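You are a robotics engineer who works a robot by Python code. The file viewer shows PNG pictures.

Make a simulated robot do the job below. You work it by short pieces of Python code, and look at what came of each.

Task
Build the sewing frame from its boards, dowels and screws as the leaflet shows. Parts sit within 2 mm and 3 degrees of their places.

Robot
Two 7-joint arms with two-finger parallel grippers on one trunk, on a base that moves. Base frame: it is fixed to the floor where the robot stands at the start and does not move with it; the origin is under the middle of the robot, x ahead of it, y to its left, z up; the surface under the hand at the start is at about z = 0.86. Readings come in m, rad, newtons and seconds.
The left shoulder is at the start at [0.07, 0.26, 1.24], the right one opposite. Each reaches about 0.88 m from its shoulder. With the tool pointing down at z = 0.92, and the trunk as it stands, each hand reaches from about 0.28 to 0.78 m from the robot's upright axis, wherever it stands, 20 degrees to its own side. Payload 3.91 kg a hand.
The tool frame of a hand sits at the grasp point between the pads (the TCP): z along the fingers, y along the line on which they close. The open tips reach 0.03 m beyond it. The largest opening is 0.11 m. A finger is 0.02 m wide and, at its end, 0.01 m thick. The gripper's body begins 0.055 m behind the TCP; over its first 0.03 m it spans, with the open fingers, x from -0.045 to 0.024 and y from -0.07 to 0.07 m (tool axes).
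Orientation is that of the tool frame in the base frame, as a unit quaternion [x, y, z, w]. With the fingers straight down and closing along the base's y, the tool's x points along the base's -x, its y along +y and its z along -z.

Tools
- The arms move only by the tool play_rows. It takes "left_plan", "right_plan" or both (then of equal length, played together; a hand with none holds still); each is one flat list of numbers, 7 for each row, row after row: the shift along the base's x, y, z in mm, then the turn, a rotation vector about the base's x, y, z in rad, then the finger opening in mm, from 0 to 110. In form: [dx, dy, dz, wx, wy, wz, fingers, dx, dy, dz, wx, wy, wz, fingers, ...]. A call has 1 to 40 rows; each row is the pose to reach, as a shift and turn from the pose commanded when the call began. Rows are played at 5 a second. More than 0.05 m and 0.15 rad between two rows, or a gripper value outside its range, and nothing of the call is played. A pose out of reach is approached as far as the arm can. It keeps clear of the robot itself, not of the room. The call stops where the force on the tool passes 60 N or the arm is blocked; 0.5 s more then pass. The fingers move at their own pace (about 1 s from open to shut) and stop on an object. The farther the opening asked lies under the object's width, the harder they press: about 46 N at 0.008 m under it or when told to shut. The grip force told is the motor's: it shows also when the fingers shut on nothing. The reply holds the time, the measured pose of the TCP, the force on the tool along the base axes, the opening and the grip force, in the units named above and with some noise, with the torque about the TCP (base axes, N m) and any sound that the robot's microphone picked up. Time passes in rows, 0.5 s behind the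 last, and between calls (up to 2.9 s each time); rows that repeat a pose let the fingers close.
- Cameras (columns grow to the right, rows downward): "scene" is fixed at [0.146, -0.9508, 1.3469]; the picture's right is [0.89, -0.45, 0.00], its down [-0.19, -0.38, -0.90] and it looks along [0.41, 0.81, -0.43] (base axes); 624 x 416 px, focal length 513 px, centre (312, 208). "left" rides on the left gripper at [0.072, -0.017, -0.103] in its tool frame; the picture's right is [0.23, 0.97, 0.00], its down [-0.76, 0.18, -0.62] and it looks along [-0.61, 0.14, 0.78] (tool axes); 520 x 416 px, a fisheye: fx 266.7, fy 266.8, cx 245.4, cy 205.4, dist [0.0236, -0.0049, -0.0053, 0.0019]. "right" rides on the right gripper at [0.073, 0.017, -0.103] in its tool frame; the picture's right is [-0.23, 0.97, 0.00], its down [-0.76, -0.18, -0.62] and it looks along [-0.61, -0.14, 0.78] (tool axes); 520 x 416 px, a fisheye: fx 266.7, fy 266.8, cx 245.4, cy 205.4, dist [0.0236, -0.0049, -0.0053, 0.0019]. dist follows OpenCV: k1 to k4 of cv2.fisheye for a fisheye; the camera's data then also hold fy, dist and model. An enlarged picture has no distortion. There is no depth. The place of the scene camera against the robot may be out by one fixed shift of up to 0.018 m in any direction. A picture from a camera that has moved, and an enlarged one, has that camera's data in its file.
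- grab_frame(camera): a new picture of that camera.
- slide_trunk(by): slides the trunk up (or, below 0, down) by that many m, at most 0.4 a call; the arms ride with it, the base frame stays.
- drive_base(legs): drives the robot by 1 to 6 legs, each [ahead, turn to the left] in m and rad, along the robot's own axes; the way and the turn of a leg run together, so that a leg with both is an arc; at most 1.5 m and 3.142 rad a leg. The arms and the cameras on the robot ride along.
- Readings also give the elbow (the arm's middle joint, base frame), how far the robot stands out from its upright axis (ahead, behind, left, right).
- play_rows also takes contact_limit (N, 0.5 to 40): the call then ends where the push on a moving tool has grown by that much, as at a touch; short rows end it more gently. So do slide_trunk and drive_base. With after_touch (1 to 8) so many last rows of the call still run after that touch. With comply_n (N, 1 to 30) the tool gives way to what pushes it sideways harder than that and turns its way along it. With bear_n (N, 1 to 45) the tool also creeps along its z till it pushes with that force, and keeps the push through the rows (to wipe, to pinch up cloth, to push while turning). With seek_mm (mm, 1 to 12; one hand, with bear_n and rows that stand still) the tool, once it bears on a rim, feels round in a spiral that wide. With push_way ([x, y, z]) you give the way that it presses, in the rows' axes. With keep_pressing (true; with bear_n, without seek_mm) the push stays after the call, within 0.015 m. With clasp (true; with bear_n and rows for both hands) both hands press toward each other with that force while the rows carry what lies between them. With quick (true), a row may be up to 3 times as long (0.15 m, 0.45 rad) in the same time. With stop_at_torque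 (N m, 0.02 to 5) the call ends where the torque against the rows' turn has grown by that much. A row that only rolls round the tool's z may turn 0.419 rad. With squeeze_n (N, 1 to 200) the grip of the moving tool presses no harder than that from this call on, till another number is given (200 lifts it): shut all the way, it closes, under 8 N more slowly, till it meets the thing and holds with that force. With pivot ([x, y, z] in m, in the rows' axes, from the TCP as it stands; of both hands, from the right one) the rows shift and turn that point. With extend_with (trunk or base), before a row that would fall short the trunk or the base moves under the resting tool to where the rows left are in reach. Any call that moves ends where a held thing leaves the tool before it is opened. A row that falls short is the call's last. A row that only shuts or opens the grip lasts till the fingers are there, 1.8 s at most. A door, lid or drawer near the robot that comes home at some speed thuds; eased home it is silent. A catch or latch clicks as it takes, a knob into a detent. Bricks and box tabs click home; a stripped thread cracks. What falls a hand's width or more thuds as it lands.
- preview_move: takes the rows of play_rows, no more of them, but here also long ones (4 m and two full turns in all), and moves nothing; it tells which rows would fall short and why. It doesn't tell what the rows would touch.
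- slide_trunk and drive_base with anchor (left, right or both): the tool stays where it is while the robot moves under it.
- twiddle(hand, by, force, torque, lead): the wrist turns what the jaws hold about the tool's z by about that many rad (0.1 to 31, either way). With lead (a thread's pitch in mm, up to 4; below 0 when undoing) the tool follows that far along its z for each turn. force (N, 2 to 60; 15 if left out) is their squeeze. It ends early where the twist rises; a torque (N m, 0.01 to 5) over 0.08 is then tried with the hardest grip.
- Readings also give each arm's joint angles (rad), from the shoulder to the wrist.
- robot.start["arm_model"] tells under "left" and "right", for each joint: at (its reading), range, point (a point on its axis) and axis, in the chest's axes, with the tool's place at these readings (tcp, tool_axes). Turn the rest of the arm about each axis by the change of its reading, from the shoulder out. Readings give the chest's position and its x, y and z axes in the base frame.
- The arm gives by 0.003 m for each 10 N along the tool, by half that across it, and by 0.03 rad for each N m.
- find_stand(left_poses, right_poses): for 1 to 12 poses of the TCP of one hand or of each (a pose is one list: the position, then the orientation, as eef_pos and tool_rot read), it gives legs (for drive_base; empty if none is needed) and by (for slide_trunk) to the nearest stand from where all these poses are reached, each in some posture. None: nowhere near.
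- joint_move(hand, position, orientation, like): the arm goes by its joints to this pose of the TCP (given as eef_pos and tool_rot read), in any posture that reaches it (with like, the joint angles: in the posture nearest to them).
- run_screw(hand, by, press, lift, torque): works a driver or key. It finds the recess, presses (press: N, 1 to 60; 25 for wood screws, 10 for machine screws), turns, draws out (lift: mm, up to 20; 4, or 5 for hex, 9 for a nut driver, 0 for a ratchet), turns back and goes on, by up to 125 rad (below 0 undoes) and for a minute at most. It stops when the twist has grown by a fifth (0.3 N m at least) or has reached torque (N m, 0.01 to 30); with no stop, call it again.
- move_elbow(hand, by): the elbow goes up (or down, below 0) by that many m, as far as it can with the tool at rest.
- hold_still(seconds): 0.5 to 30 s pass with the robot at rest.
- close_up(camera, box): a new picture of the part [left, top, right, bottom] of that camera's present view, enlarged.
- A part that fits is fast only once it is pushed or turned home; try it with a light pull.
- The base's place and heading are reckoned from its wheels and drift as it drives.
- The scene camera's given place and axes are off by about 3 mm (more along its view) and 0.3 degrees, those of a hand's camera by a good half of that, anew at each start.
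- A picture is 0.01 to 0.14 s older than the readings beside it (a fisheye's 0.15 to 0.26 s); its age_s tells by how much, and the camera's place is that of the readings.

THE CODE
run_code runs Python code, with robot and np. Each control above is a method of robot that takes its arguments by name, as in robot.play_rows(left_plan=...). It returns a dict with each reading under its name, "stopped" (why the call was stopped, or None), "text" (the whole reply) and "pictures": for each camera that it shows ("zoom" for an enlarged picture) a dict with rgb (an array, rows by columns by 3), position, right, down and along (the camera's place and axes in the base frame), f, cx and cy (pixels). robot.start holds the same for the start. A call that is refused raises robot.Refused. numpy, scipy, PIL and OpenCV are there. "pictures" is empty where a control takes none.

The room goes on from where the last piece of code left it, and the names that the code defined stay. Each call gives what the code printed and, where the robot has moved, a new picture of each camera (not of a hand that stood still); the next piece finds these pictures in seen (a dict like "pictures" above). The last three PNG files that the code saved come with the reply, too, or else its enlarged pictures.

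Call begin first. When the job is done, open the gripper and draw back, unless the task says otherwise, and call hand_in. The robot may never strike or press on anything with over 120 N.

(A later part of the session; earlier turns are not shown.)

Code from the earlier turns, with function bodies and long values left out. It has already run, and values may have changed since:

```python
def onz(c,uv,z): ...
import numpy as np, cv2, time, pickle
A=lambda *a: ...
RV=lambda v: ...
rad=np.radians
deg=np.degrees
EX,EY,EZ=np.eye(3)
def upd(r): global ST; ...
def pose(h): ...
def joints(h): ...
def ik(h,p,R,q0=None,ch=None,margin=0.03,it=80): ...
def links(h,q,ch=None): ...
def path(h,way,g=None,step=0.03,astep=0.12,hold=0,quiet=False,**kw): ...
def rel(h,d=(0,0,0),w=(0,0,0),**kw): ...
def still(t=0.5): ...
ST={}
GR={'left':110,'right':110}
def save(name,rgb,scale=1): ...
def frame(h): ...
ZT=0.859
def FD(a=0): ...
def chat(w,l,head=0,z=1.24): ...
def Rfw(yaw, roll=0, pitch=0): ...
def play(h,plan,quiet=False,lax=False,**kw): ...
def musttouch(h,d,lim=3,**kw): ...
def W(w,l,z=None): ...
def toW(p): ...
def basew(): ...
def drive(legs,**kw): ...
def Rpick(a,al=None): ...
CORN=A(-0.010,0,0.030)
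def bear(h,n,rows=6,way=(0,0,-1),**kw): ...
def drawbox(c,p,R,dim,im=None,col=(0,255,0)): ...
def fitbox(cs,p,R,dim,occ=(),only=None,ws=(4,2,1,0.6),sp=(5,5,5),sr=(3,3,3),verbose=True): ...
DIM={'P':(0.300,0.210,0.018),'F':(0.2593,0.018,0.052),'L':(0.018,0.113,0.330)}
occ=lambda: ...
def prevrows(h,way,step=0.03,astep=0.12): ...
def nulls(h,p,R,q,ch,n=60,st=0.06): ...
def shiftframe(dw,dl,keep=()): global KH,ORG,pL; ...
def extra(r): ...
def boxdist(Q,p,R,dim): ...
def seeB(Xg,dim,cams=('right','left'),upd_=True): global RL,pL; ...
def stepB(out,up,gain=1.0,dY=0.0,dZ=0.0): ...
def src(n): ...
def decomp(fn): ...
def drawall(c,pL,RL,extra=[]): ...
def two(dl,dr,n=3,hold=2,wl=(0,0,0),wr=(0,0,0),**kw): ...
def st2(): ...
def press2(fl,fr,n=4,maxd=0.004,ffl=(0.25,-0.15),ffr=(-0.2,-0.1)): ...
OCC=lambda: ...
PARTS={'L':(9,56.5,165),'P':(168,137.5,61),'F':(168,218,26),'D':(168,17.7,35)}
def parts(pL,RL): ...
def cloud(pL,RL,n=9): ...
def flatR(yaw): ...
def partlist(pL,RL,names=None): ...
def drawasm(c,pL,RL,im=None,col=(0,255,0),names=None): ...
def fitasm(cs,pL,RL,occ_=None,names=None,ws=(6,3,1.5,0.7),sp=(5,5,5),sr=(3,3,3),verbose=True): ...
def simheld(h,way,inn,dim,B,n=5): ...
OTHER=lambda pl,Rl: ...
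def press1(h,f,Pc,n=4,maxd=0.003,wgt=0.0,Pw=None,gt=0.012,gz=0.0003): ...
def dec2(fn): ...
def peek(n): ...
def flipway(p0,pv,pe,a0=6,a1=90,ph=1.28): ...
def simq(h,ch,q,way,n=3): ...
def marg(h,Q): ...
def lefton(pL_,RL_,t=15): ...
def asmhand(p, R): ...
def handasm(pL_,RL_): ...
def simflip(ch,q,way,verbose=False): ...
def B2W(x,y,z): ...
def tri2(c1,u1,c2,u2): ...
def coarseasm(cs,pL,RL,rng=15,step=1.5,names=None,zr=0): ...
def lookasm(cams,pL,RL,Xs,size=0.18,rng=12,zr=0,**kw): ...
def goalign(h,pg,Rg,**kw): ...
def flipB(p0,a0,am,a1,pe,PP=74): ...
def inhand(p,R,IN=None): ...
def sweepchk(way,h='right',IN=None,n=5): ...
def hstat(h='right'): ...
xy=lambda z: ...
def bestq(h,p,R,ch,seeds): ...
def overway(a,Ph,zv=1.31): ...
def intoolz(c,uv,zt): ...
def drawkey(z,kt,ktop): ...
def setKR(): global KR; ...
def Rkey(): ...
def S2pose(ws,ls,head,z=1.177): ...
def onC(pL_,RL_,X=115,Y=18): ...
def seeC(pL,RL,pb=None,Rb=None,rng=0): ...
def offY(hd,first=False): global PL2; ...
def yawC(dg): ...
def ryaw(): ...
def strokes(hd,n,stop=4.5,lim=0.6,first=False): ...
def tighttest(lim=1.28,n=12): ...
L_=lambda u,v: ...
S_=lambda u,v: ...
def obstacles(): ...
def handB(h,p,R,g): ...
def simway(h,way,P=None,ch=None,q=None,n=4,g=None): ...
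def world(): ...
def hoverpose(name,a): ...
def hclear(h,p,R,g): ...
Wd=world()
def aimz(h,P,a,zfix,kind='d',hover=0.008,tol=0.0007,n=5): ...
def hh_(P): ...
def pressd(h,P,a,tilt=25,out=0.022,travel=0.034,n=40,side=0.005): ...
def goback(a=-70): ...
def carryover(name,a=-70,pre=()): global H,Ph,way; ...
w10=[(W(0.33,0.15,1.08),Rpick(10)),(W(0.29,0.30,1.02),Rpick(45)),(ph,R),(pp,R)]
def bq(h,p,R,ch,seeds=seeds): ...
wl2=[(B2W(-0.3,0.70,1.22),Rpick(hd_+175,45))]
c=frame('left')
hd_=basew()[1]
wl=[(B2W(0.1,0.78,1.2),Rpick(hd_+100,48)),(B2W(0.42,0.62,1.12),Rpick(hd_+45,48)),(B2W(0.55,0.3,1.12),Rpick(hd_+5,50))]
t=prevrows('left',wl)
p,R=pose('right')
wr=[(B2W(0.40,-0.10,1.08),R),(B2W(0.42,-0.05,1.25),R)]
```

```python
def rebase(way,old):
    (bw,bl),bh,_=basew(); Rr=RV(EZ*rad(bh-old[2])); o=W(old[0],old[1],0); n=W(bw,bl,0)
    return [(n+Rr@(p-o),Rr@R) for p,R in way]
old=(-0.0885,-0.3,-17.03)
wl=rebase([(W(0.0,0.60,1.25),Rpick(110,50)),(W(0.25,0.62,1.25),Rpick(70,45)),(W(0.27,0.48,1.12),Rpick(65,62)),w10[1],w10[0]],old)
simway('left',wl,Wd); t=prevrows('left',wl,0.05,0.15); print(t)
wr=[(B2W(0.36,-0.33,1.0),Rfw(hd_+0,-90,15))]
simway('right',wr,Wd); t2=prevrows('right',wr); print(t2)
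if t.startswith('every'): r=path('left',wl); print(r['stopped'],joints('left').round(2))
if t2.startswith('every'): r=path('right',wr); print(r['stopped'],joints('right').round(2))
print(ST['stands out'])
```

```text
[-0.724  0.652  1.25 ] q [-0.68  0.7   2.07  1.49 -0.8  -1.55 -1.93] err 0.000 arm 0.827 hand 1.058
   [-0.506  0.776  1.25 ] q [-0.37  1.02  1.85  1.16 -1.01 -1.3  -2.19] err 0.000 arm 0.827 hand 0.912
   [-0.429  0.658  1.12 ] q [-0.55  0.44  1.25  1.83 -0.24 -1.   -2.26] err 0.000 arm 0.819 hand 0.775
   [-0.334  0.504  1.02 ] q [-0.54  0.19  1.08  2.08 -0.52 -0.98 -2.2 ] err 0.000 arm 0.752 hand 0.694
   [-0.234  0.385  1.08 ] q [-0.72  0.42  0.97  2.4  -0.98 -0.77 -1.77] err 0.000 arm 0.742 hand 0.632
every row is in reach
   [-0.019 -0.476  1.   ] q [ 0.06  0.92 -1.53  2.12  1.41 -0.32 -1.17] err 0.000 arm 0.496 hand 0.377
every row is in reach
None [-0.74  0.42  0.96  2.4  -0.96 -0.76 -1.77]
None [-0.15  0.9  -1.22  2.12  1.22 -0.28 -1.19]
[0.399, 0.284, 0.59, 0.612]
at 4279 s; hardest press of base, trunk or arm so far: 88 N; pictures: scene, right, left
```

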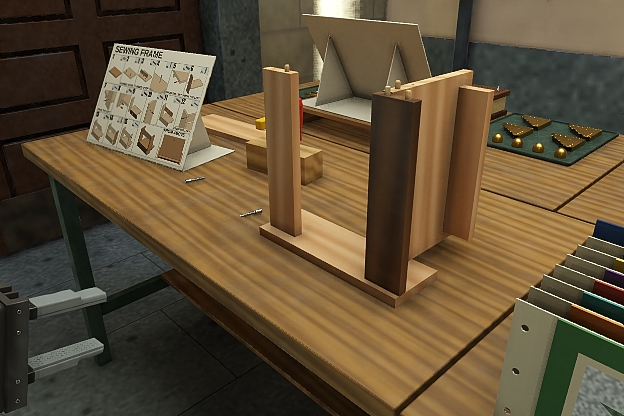

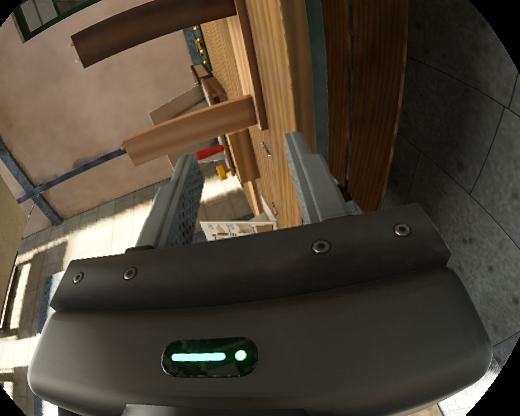

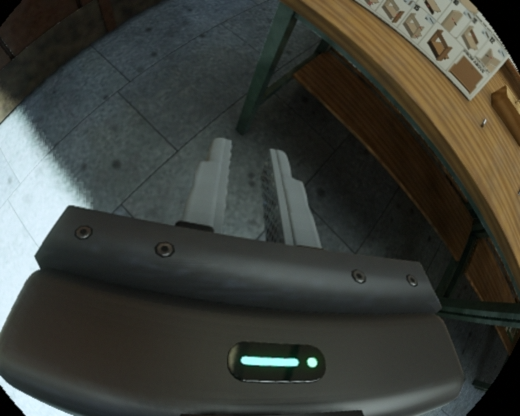

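```python
def toB(P):
    (bw,bl),bh,_=basew(); d=A(P)-W(bw,bl,0); return A(d@FD(bh),d@FD(bh+90),d[2])
for h in ('left','right'): print(h,toB(pose(h)[0]).round(2),toB(A(ST[h+'_elbow'])).round(2))
for h,sg in (('left',1),('right',-1)):
    for R,nm in ((Rfw(hd_,sg*90,25),'side'),(Rpick(hd_,55),'up')):
        p=B2W(0.45,sg*0.24,1.02)
        q,e=ik(h,p,R,joints(h)); N=nulls(h,p,R,q,None,25,0.1) if e<0.002 else []
        if len(N):
            el=[toB(links(h,x)[3]) for x in N]; ok=[i for i in range(len(N)) if marg(h,N[i])>0.15]
            i=min(ok,key=lambda i:abs(el[i][1])) if ok else 0
            print(h,nm,q.round(2),'->',N[i].round(2),el[i].round(2))
```

```text
left [0.27 0.55 1.08] [-0.14  0.44  1.15]
right [ 0.36 -0.33  1.  ] [ 0.04 -0.54  1.16]
left side [-0.31 -0.37  0.32  2.19 -0.36 -0.71 -1.74] -> [-0.35 -0.13  0.04  2.19 -0.03 -0.71 -1.68] [-0.03  0.21  1.05]
right side [ 0.09  0.63 -1.13  2.17  1.15 -0.77 -1.47] -> [-0.35 -0.12  0.02  2.19 -0.02 -0.71 -1.68] [-0.03 -0.22  1.05]
at 4279 s; hardest press of base, trunk or arm so far: 88 N; pictures: none, as the robot has not moved
```

```python
for h,sg in (('left',1),('right',-1)):
    w_=[(B2W(0.45,sg*0.28,1.02),Rfw(hd_,sg*90,25))]
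    simway(h,w_,Wd); t=prevrows(h,w_); print(t)
    if t.startswith('every'):
        r=path(h,w_); print(r['stopped'],joints(h).round(2),toB(A(ST[h+'_elbow'])).round(2))
print(ST['stands out'])
```

```text
[-0.016  0.14   1.02 ] q [-0.25 -0.32  0.48  2.19 -0.57 -0.72 -1.57] err 0.000 arm 0.581 hand 0.464
every row is in reach
None [-0.33 -0.07  0.17  2.18 -0.2  -0.71 -1.53] [-0.02  0.24  1.05]
   [ 0.063 -0.414  1.02 ] q [ 0.1   0.78 -1.15  2.18  1.06 -0.76 -1.28] err 0.000 arm 0.413 hand 0.304
every row is in reach
None [ 0.11  0.78 -1.15  2.17  1.06 -0.76 -1.27] [ 0.11 -0.51  1.13]
[0.492, 0.284, 0.38, 0.581]
at 4285 s; hardest press of base, trunk or arm so far: 88 N; pictures: scene, right, left
```

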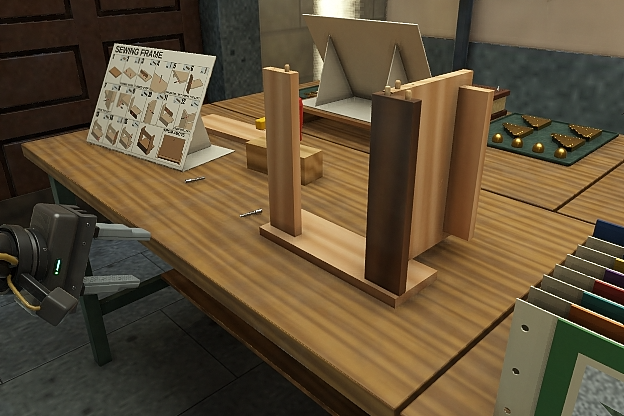

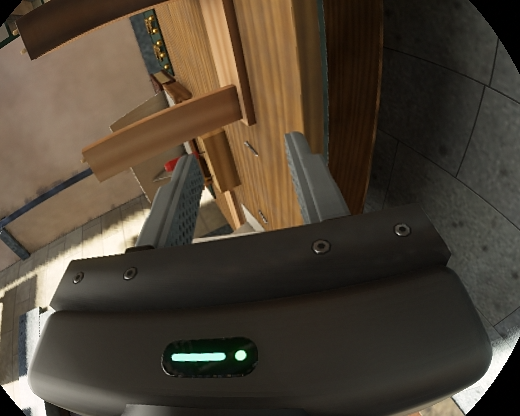

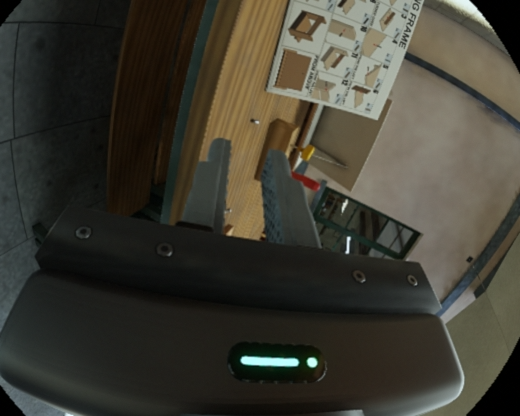

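```python
r=upd(robot.move_elbow(hand='right',by=-0.07)); print(r['stopped'],joints('right').round(2),toB(A(ST['right_elbow'])).round(2),ST['stands out'])
```

```text
None [-0.31  0.33 -0.28  2.18  0.31 -0.71 -1.41] [-0.01 -0.38  1.06] [0.493, 0.284, 0.38, 0.445]
at 4286 s; hardest press of base, trunk or arm so far: 88 N; pictures: scene
```

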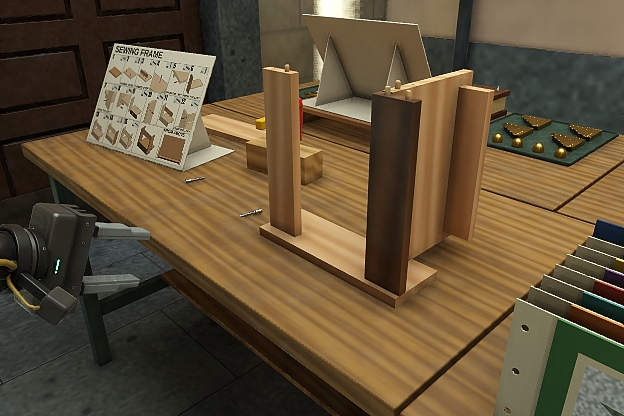

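```python
w_=[(B2W(0.46,0.16,1.02),Rfw(hd_-12,90,25))]
t=prevrows('left',w_); print(t)
if t.startswith('every'): r=path('left',w_); print(r['stopped'],joints('left').round(2),toB(A(ST['left_elbow'])).round(2),ST['stands out'])
def turnto_(head): drive([(0,rad((head-basew()[1]+180)%360-180))])
def driveto(w,l,rev=False):
    (w0,l0),h0,_=basew(); d=A(w-w0,l-l0); a=deg(np.arctan2(d[1],d[0]))+(180 if rev else 0)
    drive([(0,rad((a-h0+180)%360-180)),(np.linalg.norm(d)*(-1 if rev else 1),0)])
driveto(-0.45,1.0)
```

```text
every row is in reach
None [-0.31 -0.15 -0.06  2.15 -0.15 -0.73 -1.7 ] [-0.01  0.2   1.05] [0.496, 0.284, 0.325, 0.446]
drive  (array([-0.4403,  0.975 ]), 90.8, 1.4134)
at 4298 s; hardest press of base, trunk or arm so far: 88 N; pictures: scene, right, left
```

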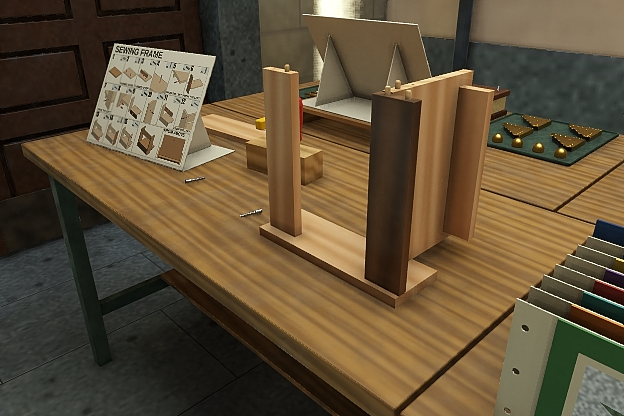

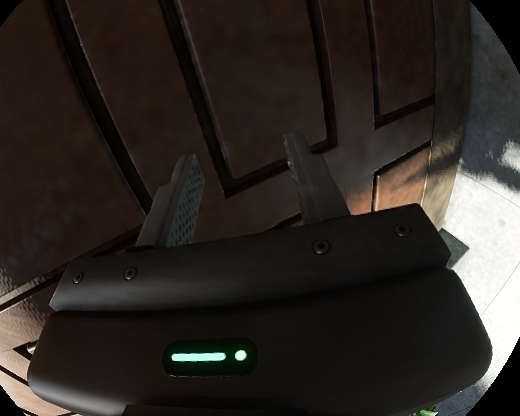

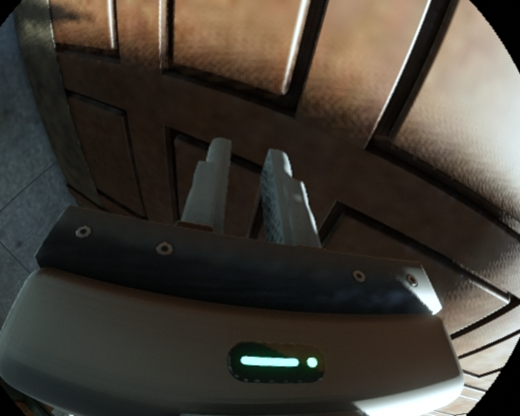

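```python
turnto_(19); drive([(0.35,0)]); still(0.6)
c=frame('left'); save('a.png',c['rgb'],1.5); c=frame('right'); save('b.png',c['rgb'],1.5)
```

```text
drive  (array([-0.4388,  0.9775]), 18.27, 1.4133)
drive  (array([-0.1071,  1.0908]), 18.9, 1.4141)
at 4304 s; hardest press of base, trunk or arm so far: 88 N; pictures: scene, right, left, a.png, b.png
```

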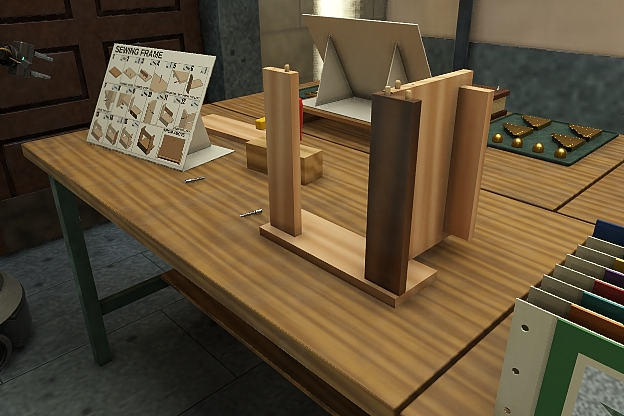

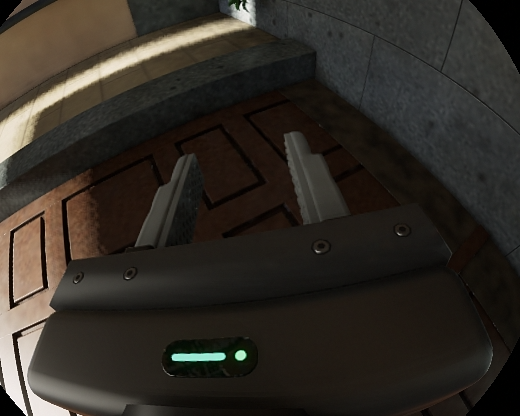

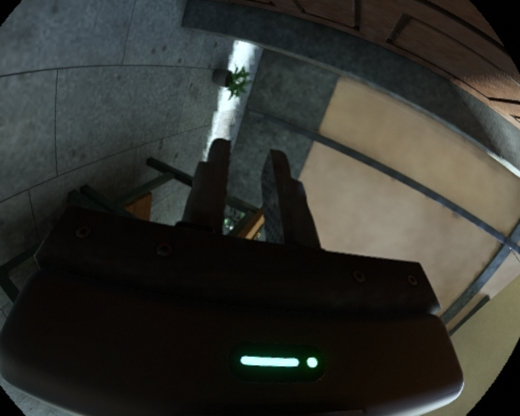

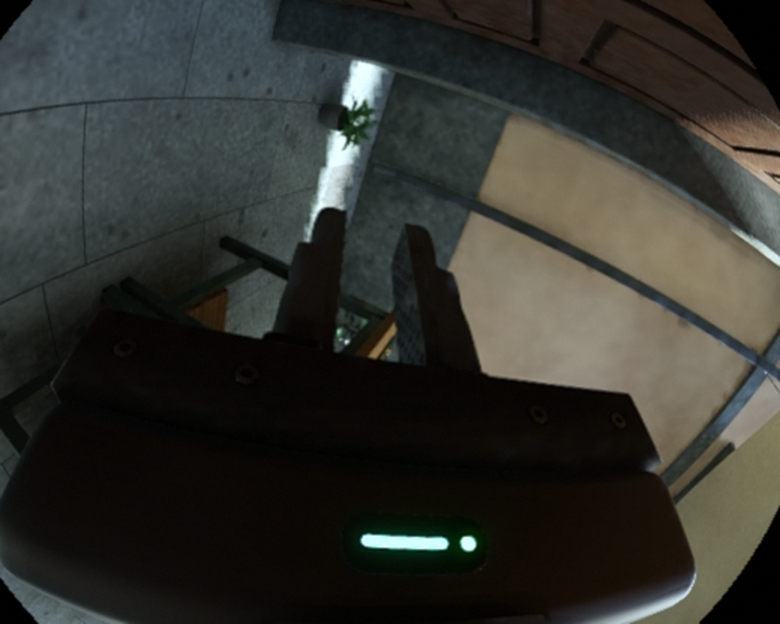

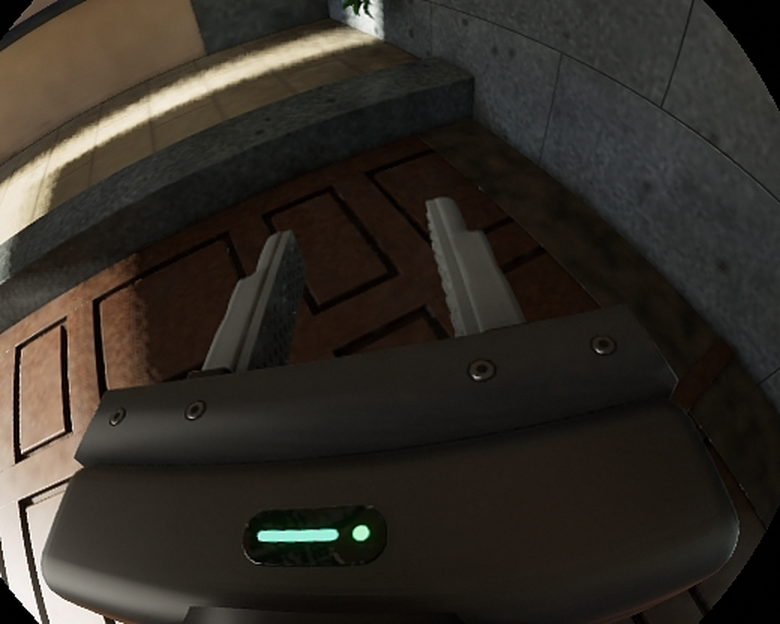

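```python
for px in ((472,117),(600,205),(725,340)): print(toW(onz(c,(px[0]/1.5,px[1]/1.5),0.0)).round(2))
drive([(0.30,0)],contact_limit=10); turnto_(-25); still(0.6)
print(toW(pose('right')[0]).round(2))
```

```text
[1.54 1.74 0.  ]
[0.83 1.7  0.  ]
[0.24 1.72 0.  ]
drive  (array([0.1744, 1.1901]), 19.53, 1.4135)
drive  (array([0.1724, 1.1877]), -25.85, 1.4127)
[0.45 0.74 1.02]
at 4314 s; hardest press of base, trunk or arm so far: 88 N; pictures: scene, right, left
```

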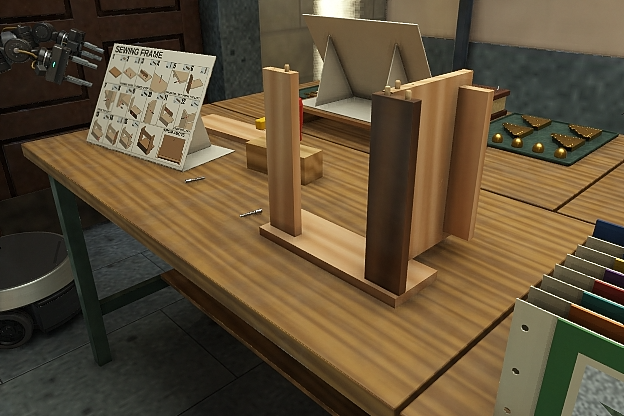

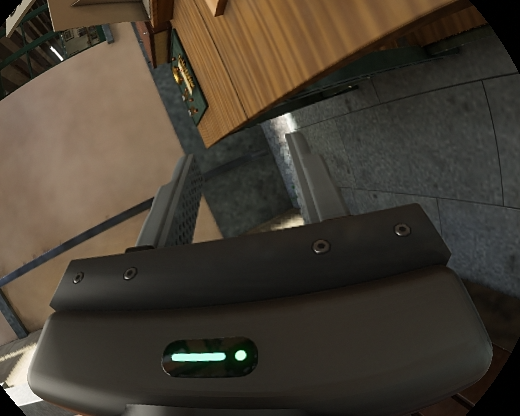

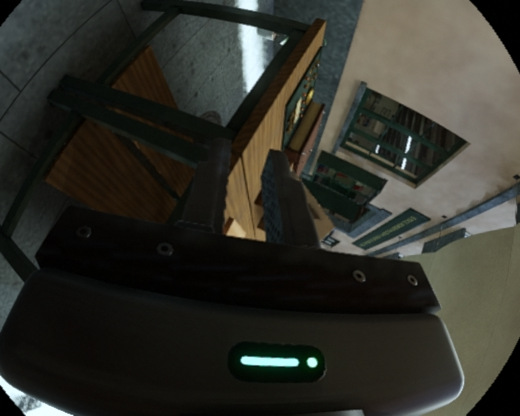

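```python
drive([(0,rad(-70-basew()[1]))],contact_limit=8); still(0.6)
for h in ('left','right'): print(h,toW(pose(h)[0]).round(2))
c=frame('left'); save('a.png',c['rgb'],1.5)
```

```text
drive  (array([0.1713, 1.1881]), -70.6, 1.4127)
left [0.48 0.81 1.02]
right [0.06 0.67 1.02]
at 4321 s; hardest press of base, trunk or arm so far: 88 N; pictures: scene, right, left, a.png
```

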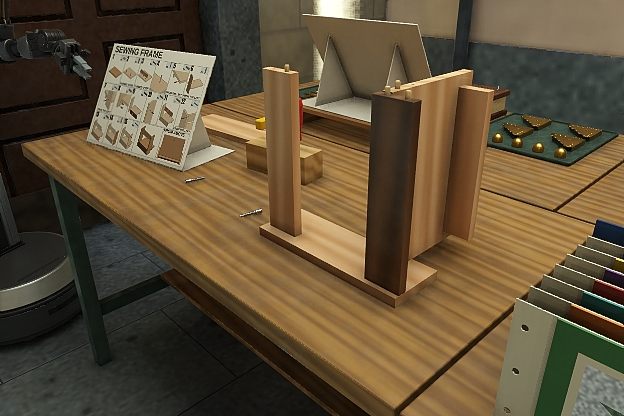

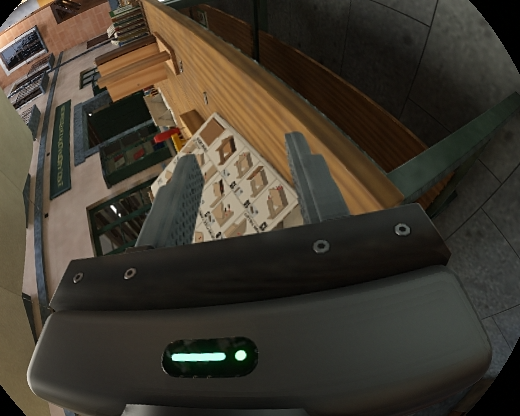

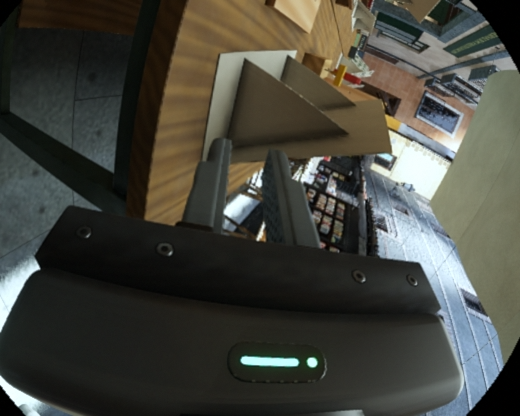

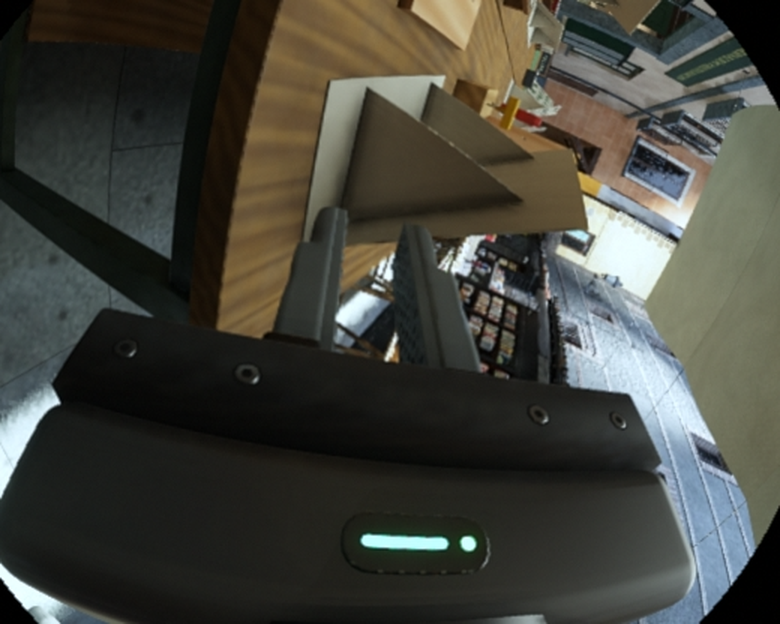

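```python
w1=[(W(0.66,0.80,1.08),Rfw(-70,90,30))]
simway('left',w1,Wd); t=prevrows('left',w1); print(t); assert t.startswith('every')
r=path('left',w1); print(r['stopped'],joints('left').round(2),toW(A(ST['left_elbow'])).round(2))
r=upd(robot.move_elbow(hand='left',by=0.15)); print(r['stopped'],joints('left').round(2),toW(A(ST['left_elbow'])).round(2))
w2=[(W(0.72,0.70,1.08),Rpick(-80,45))]
simway('left',w2,Wd); t=prevrows('left',w2); print(t)
if t.startswith('every'):
    r=path('left',w2); print(r['stopped'],joints('left').round(2),toW(A(ST['left_elbow'])).round(2)); still(0.6)
    c=frame('left'); save('a.png',c['rgb'],2)
```

```text
[0.66 0.8  1.08] q [-0.03  0.24  0.17  2.16 -0.5  -1.02 -0.99] err 0.000 arm 0.289 hand 0.192
every row is in reach
None [-0.03  0.25  0.17  2.15 -0.51 -1.02 -0.99] [0.54 1.22 1.05]
None [ 0.3   0.97 -0.87  2.15  0.25 -1.   -0.58] [0.75 1.22 1.2 ]
   [0.72 0.7  1.08] q [ 0.92  0.94 -1.09  1.7  -0.7  -0.61 -1.49] err 0.000 arm 0.237 hand 0.181
every row is in reach
None [ 0.92  0.94 -1.07  1.7  -0.71 -0.62 -1.5 ] [0.78 1.11 1.28]
at 4330 s; hardest press of base, trunk or arm so far: 88 N; pictures: scene, left, a.png
```

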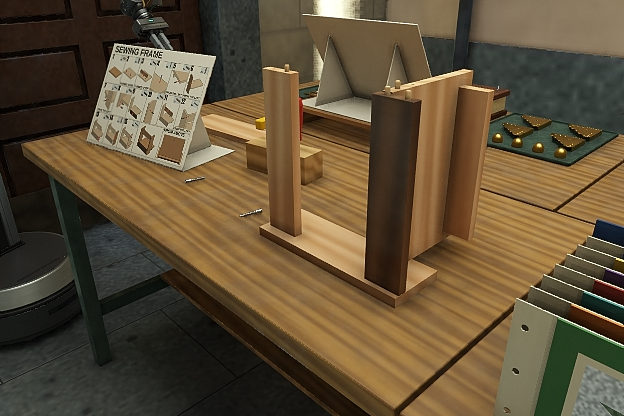

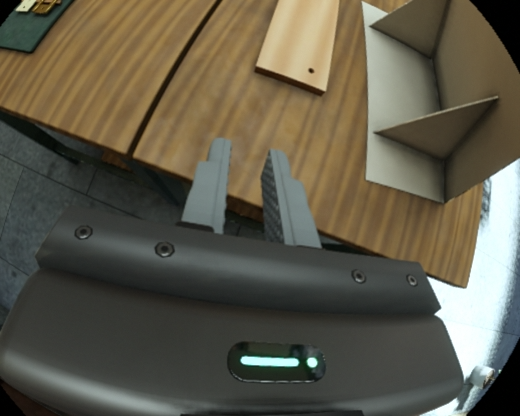

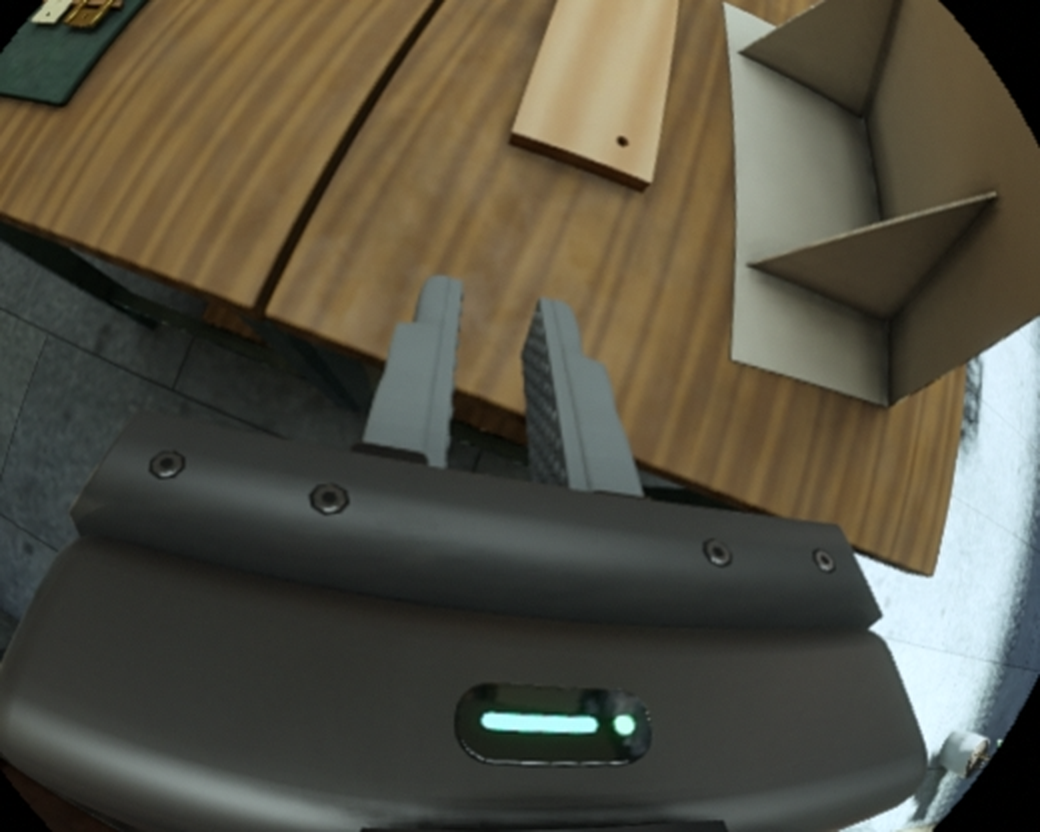

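```python
for nm,px,zz in (('table back-left',(266,315),ZT),('table front-left',(932,574),ZT),('edge',(500,411),ZT),('leaflet base BL',(733,359),ZT),('leaflet FL',(889,404),ZT),('R back',(511,134),ZT+0.018),('R front',(651,183),ZT+0.018),('R hole',(622,141),ZT+0.018),('R back2',(557,2),ZT+0.018),('R front2',(678,2),ZT+0.018)):
    print(nm,toW(onz(c,(px[0]/2,px[1]/2),zz)).round(3))
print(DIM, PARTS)
peek('fitbox'); peek('coarse'); peek('occ')
```

```text
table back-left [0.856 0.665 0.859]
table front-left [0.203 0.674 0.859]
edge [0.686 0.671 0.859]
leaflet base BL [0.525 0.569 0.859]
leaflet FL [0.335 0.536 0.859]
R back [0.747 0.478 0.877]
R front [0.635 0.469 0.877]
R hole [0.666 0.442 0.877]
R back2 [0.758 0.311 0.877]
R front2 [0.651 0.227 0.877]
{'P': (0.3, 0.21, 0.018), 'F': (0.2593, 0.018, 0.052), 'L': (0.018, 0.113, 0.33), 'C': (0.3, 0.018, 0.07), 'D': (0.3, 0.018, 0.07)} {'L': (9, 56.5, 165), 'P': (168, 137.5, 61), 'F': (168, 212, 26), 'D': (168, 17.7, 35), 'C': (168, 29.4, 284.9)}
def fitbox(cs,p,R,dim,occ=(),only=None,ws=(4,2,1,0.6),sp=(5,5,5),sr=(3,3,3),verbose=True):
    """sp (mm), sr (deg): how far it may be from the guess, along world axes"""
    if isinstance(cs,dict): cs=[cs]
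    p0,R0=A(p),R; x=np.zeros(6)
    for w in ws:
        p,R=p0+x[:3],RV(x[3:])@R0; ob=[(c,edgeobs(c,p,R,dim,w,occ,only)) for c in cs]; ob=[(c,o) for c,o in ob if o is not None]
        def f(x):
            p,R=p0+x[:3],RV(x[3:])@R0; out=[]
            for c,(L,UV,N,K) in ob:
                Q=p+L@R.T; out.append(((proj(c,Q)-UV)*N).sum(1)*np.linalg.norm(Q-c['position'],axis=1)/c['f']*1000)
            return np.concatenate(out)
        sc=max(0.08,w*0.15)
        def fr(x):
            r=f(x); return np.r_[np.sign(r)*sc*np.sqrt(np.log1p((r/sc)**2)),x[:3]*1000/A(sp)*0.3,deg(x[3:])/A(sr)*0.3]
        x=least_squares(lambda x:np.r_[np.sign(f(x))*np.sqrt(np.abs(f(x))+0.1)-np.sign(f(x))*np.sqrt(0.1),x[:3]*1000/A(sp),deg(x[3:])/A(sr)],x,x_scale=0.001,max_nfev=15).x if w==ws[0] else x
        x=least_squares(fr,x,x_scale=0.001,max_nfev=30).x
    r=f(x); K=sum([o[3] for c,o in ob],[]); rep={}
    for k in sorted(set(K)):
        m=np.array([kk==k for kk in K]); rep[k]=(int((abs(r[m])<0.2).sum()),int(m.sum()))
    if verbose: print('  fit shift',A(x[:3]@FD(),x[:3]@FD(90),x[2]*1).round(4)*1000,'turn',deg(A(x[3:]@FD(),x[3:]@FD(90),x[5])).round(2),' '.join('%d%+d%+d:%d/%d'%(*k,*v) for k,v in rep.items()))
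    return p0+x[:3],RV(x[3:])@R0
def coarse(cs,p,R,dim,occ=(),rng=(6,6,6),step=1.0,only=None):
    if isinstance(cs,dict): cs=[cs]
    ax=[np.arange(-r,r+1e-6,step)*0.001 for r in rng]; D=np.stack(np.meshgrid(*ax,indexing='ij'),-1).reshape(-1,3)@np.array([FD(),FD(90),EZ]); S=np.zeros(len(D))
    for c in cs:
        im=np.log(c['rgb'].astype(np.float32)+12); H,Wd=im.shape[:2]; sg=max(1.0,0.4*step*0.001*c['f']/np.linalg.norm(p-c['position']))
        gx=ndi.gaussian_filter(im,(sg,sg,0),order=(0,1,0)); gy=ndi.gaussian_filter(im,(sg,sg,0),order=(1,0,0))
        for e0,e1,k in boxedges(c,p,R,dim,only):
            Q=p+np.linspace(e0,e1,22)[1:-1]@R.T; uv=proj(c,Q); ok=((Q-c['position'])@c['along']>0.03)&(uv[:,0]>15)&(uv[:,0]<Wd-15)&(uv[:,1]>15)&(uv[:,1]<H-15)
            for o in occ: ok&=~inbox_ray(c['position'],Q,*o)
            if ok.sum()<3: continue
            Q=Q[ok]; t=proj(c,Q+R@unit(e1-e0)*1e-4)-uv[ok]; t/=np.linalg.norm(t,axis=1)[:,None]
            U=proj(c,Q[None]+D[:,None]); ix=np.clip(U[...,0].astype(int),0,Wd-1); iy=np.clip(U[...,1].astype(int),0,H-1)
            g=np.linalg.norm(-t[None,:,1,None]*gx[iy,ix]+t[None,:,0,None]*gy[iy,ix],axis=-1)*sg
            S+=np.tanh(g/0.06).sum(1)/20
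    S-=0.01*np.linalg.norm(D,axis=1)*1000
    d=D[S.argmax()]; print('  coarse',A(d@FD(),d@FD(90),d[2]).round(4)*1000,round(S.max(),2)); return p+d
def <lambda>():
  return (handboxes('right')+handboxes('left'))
at 4330 s; hardest press of base, trunk or arm so far: 88 N; pictures: none, as the robot has not moved
```

```python
shiftframe(-0.030,-0.013); Wd=world(); print(basew())
(bw,bl),bh,_=basew()
for adv in (0,0.08,0.14):
  for zc in (1.15,1.25):
    ch=chat(bw+adv*np.cos(rad(bh)),bl+adv*np.sin(rad(bh)),bh,zc); Rd=Rpick(-80,48); print(adv,zc)
    for nm,p,R in (('drag0',W(0.728,0.44,0.877)-Rd@CORN,Rd),('drag1',W(0.715,0.64,0.877)-Rd@CORN,Rd),('grip+',W(0.705,0.73,0.868),Rfw(-85,90))):
        print('   ',nm,bq('left',p,R,ch))
```

```text
(array([0.2013, 1.2011]), -70.6, 1.4133)
0 1.15
    drag0 (0.2, array([ 1.6,  0.1, -2.4,  0.5, -0.3,  0.2, -0.8]))
    drag1 (0.8, array([ 1.5,  0.8, -1.8,  1.7, -0.7, -0.5, -1.1]))
    grip+ (0.7, array([ 0.7,  1. , -1.4,  1.8,  0.7, -0.3, -0.6]))
0 1.25
    drag0 None
    drag1 (0.94, array([ 1.1,  0.8, -1.3,  1.6, -0.5, -0.6, -1.5]))
    grip+ (0.97, array([ 0.2,  0.7, -0.8,  1.5,  0.4,  0. , -0.8]))
0.08 1.15
    drag0 (0.81, array([ 1.5,  0.5, -1.7,  1.2, -0.6, -0.4, -1.2]))
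    drag1 (0.5, array([ 1.2,  1. , -1.3,  2. , -0.9, -0.7, -1.1]))
    grip+ (0.47, array([ 0.6,  1.1, -1.5,  2. ,  1. , -0.3, -0.8]))
0.08 1.25
    drag0 (0.72, array([ 1.4,  0.4, -1.8,  1. , -0.4, -0.3, -1.2]))
    drag1 (0.65, array([ 0.5,  0.7, -0.5,  1.9, -0.8, -0.9, -1.7]))
    grip+ (0.76, array([ 0.1,  0.8, -0.9,  1.8,  0.6, -0. , -0.9]))
0.14 1.15
    drag0 (0.8, array([ 1.5,  0.6, -1.7,  1.5, -0.7, -0.5, -1.1]))
    drag1 (0.29, array([ 1.1,  1. , -1.1,  2.2, -1.2, -0.8, -0.9]))
    grip+ (0.33, array([ 0.4,  1.1, -1.5,  2.2,  1.1, -0.3, -1. ]))
0.14 1.25
    drag0 (0.91, array([ 1.2,  0.6, -1.5,  1.4, -0.5, -0.6, -1.4]))
    drag1 (0.46, array([ 0.3,  0.7, -0.3,  2.1, -1. , -1. , -1.7]))
    grip+ (0.64, array([ 0. ,  0.9, -1. ,  1.9,  0.8, -0. , -0.9]))
at 4330 s; hardest press of base, trunk or arm so far: 88 N; pictures: none, as the robot has not moved
```

```python
p,R=pose('right'); w_=[(B2W(0.44,-0.36,1.05),Rfw(bh-15,-90,25))]
t=prevrows('right',w_); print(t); assert t.startswith('every')
r=path('right',w_); print(toW(pose('right')[0]).round(2),joints('right').round(2))
drive([(0.09,0)],contact_limit=8)
rel('left',EZ*0.08)
peek('trunk')
r=upd(robot.slide_trunk(by=-0.16,contact_limit=8)); print(r['stopped'],basew(),toW(pose('left')[0]).round(3),toW(pose('right')[0]).round(3))
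still(0.6); c=frame('left'); save('a.png',c['rgb'],2)
```

```text
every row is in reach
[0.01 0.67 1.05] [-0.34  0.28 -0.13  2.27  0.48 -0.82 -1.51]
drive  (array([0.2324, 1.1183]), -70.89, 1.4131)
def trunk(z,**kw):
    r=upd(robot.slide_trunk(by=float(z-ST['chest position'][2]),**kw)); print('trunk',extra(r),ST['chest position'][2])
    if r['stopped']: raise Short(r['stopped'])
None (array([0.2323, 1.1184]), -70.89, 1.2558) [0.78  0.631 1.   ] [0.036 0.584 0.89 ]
at 4345 s; hardest press of base, trunk or arm so far: 88 N; pictures: scene, right, left, a.png
```

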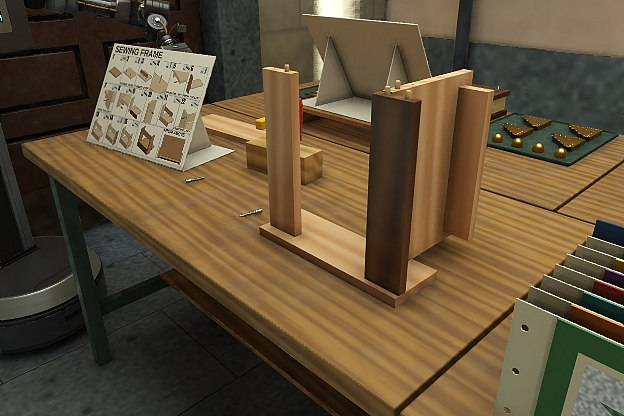

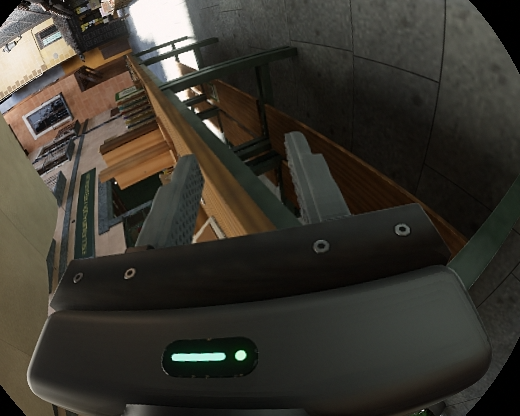

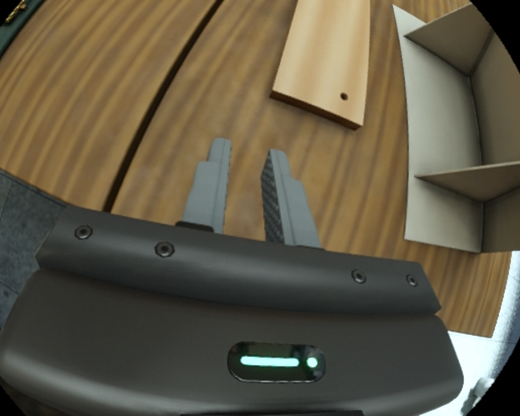

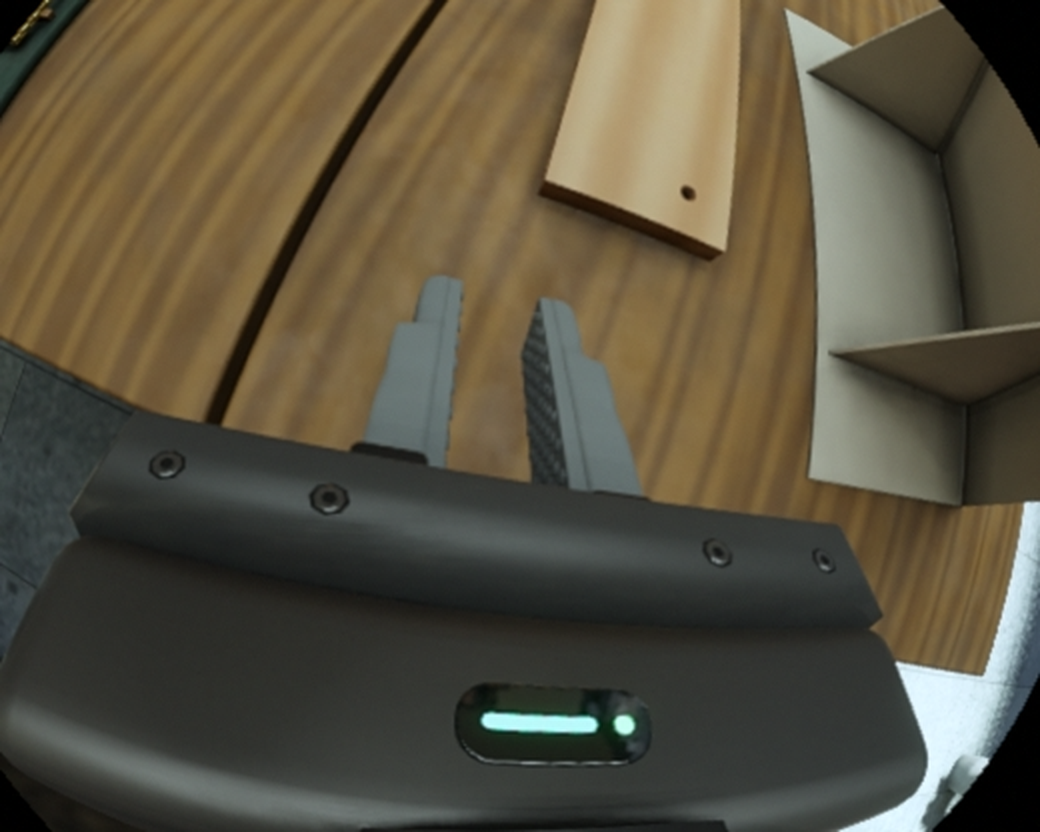

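```python
DIM['R']=DIM['L']
b_=onz(c,(545/2,182/2),ZT+0.018); f_=onz(c,(726/2,252/2),ZT+0.018); print(toW(b_).round(4),toW(f_).round(4),np.linalg.norm(b_-f_))
for nm,px in (('front-left',(984,674)),('edge',(100,390)),('edge',(900,663))): print(nm,toW(onz(c,(px[0]/2,px[1]/2),ZT)).round(3))
yw=deg(np.arctan2((b_-f_)@FD(90),(b_-f_)@FD())); RR=flatR(yw); pR=(b_+f_)/2-RR[:,2]*0.165-EZ*0.009
pR,RR=fitbox([c],pR,RR,DIM['R'],occ(),sp=(5,5,0.7),sr=(0.15,0.15,3))
save('a.png',drawbox(c,pR,RR,DIM['R']),2); print(toW(pR).round(4),yw)
```

```text
[0.7761 0.4923 0.877 ] [0.6633 0.4831 0.877 ] 0.11312754130611398
front-left [0.226 0.69  0.859]
edge [0.964 0.679 0.859]
edge [0.395 0.69  0.859]
  fit shift [-1.7  0.4  0.5] turn [-0.04  0.15 -0.72] 0-1+1:2/7 0+1+1:6/8 1+1-1:6/37 1+1+1:37/37 2-1+1:0/49 2+1-1:40/67 2+1+1:40/43
[0.7315 0.3236 0.8685] 4.695819522818718
at 4345 s; hardest press of base, trunk or arm so far: 88 N; pictures: a.png
```

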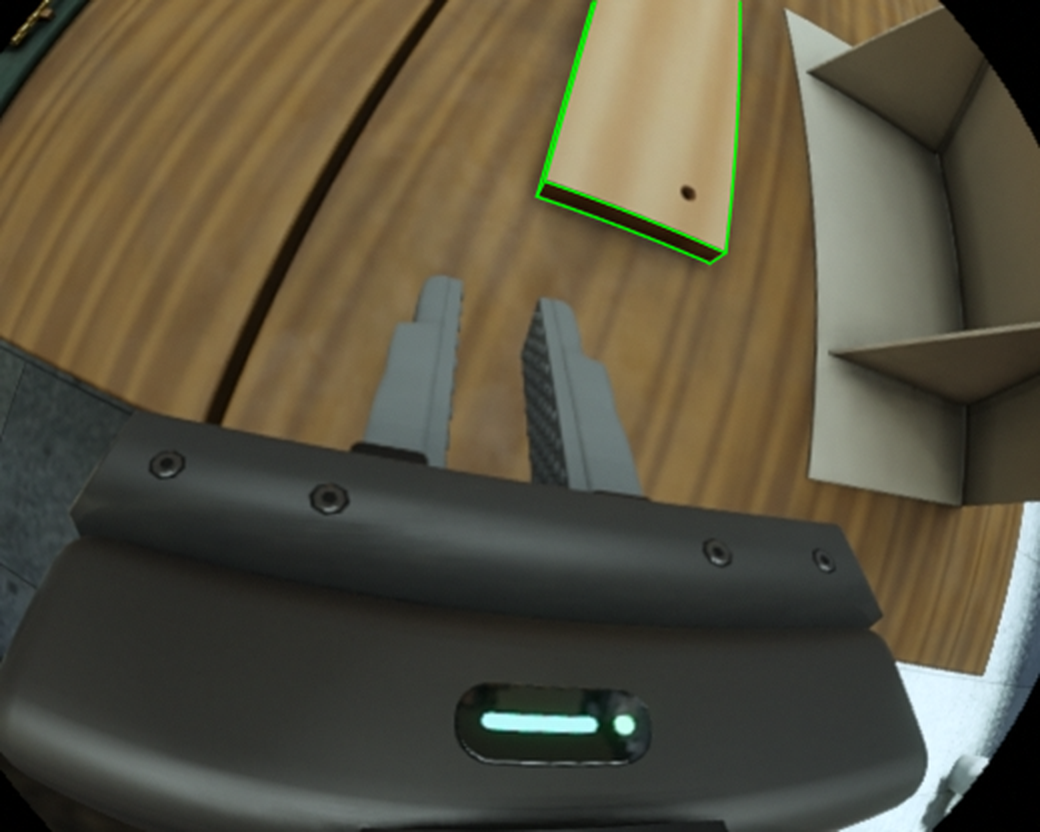

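```python
Rd=Rpick(-80,45)
pp=pR+RR[:,2]*0.10+EZ*0.009
w_=[(pp+EZ*0.06-Rd@CORN,Rd),(pp+EZ*0.012-Rd@CORN,Rd)]
simway('left',w_+[(pp+FD(90)*0.2-Rd@CORN,Rd)],Wd); t=prevrows('left',w_+[(pp-EZ*0.01-Rd@CORN,Rd),(pp+FD(90)*0.2-EZ*0.01-Rd@CORN,Rd)]); print(t); assert t.startswith('every')
r=path('left',w_,g=0,step=0.02); print(r['stopped'])
musttouch('left',(0,0,-0.02),3,step=0.001); p,R=pose('left'); print('corner z',(p+R@CORN)[2],joints('left').round(2))
bear('left',8,6); print(ST['left_mean force'])
def dragrows(d,n,N=8,h='left'):
    rows=[]
    for i in range(1,n+1): rows+=list(A(d)*1000*i/n)+[0,0,0,GR[h]]
    return play(h,[float(x) for x in rows],bear_n=N,push_way=[0,0,-1])
r=dragrows(FD(90)*0.03,8); print(r['stopped'],ST['left_force'])
still(0.5); c=frame('left'); save('a.png',drawbox(c,pR+FD(90)*0.03,RR,DIM['R']),2)
```

```text
[0.722 0.437 0.966] q [ 1.22  0.42 -1.13  0.99 -0.75 -0.54 -1.66] err 0.000 arm 0.129 hand 0.098
   [0.722 0.437 0.918] q [ 1.16  0.39 -1.17  0.91 -0.63 -0.49 -1.72] err 0.000 arm 0.131 hand 0.080
   [0.722 0.637 0.906] q [ 0.87  0.89 -1.11  1.81 -0.68 -0.76 -1.43] err 0.000 arm 0.140 hand 0.088
every row is in reach
None
corner z 0.8776274716618233 [ 1.15  0.39 -1.19  0.89 -0.6  -0.47 -1.73]
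[0.03, 0.99, 6.15]
None [-0.1, 0.3, 9.2]
at 4357 s; hardest press of base, trunk or arm so far: 88 N; pictures: scene, left, a.png
```

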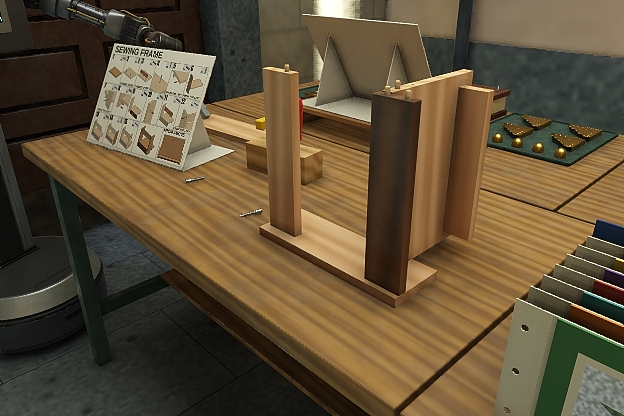

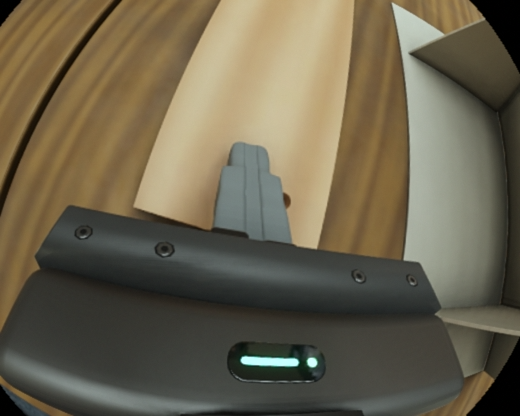

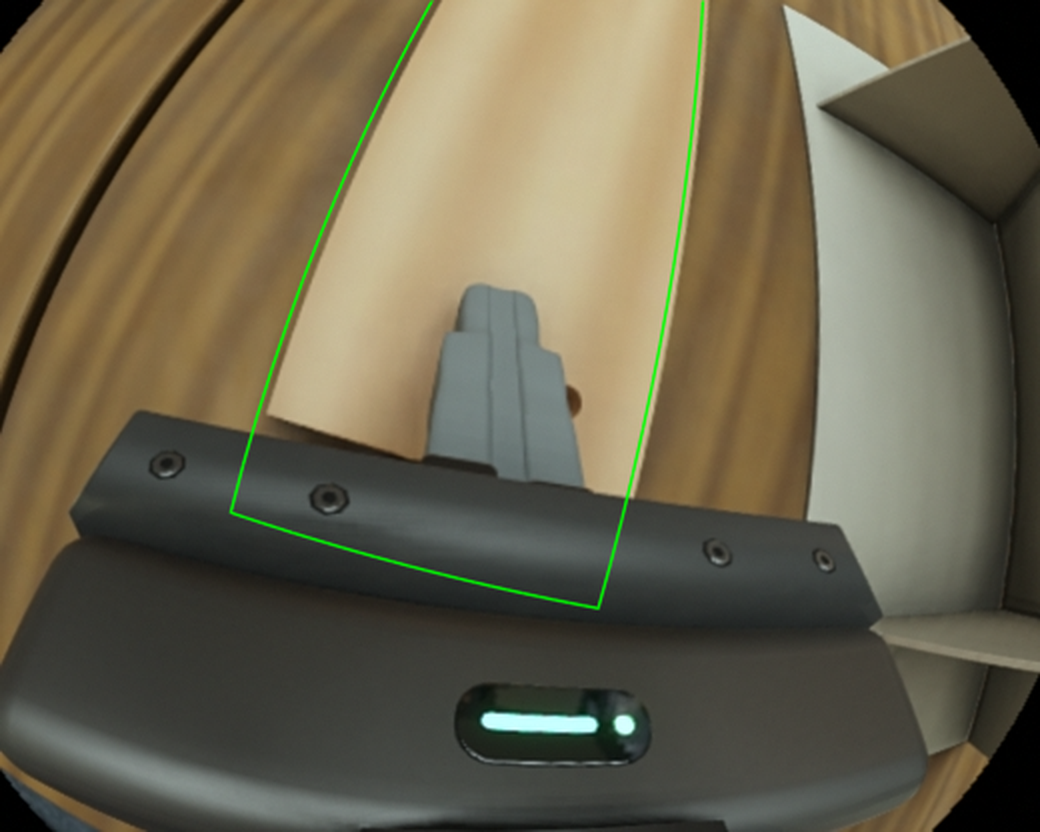

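```python
def Fw(h='left',key='_force'):
    f=A(ST[h+key]); return A(f@FD(),f@FD(90),f[2]).round(1)
print(toW(pose('left')[0]+pose('left')[1]@CORN).round(4))
bear('left',18,8); print(Fw(key='_mean force'))
for i in range(3):
    r=rel('left',-FD(90)*0.006,step=0.003); print(r['stopped'],Fw(),toW(pose('left')[0]+pose('left')[1]@CORN).round(4))
still(0.5); c=frame('left'); save('a.png',drawbox(c,pR,RR,DIM['R']),2)
```

```text
[0.7237 0.4522 0.8776]
[-0.1 -0.  16.2]
None [-0.4  0.  17.3] [0.7233 0.4471 0.879 ]
None [-0.5  0.7 16.6] [0.7224 0.4407 0.8779]
None [-0.3  0.7 17.9] [0.7228 0.4348 0.877 ]
at 4361 s; hardest press of base, trunk or arm so far: 88 N; pictures: scene, left, a.png
```

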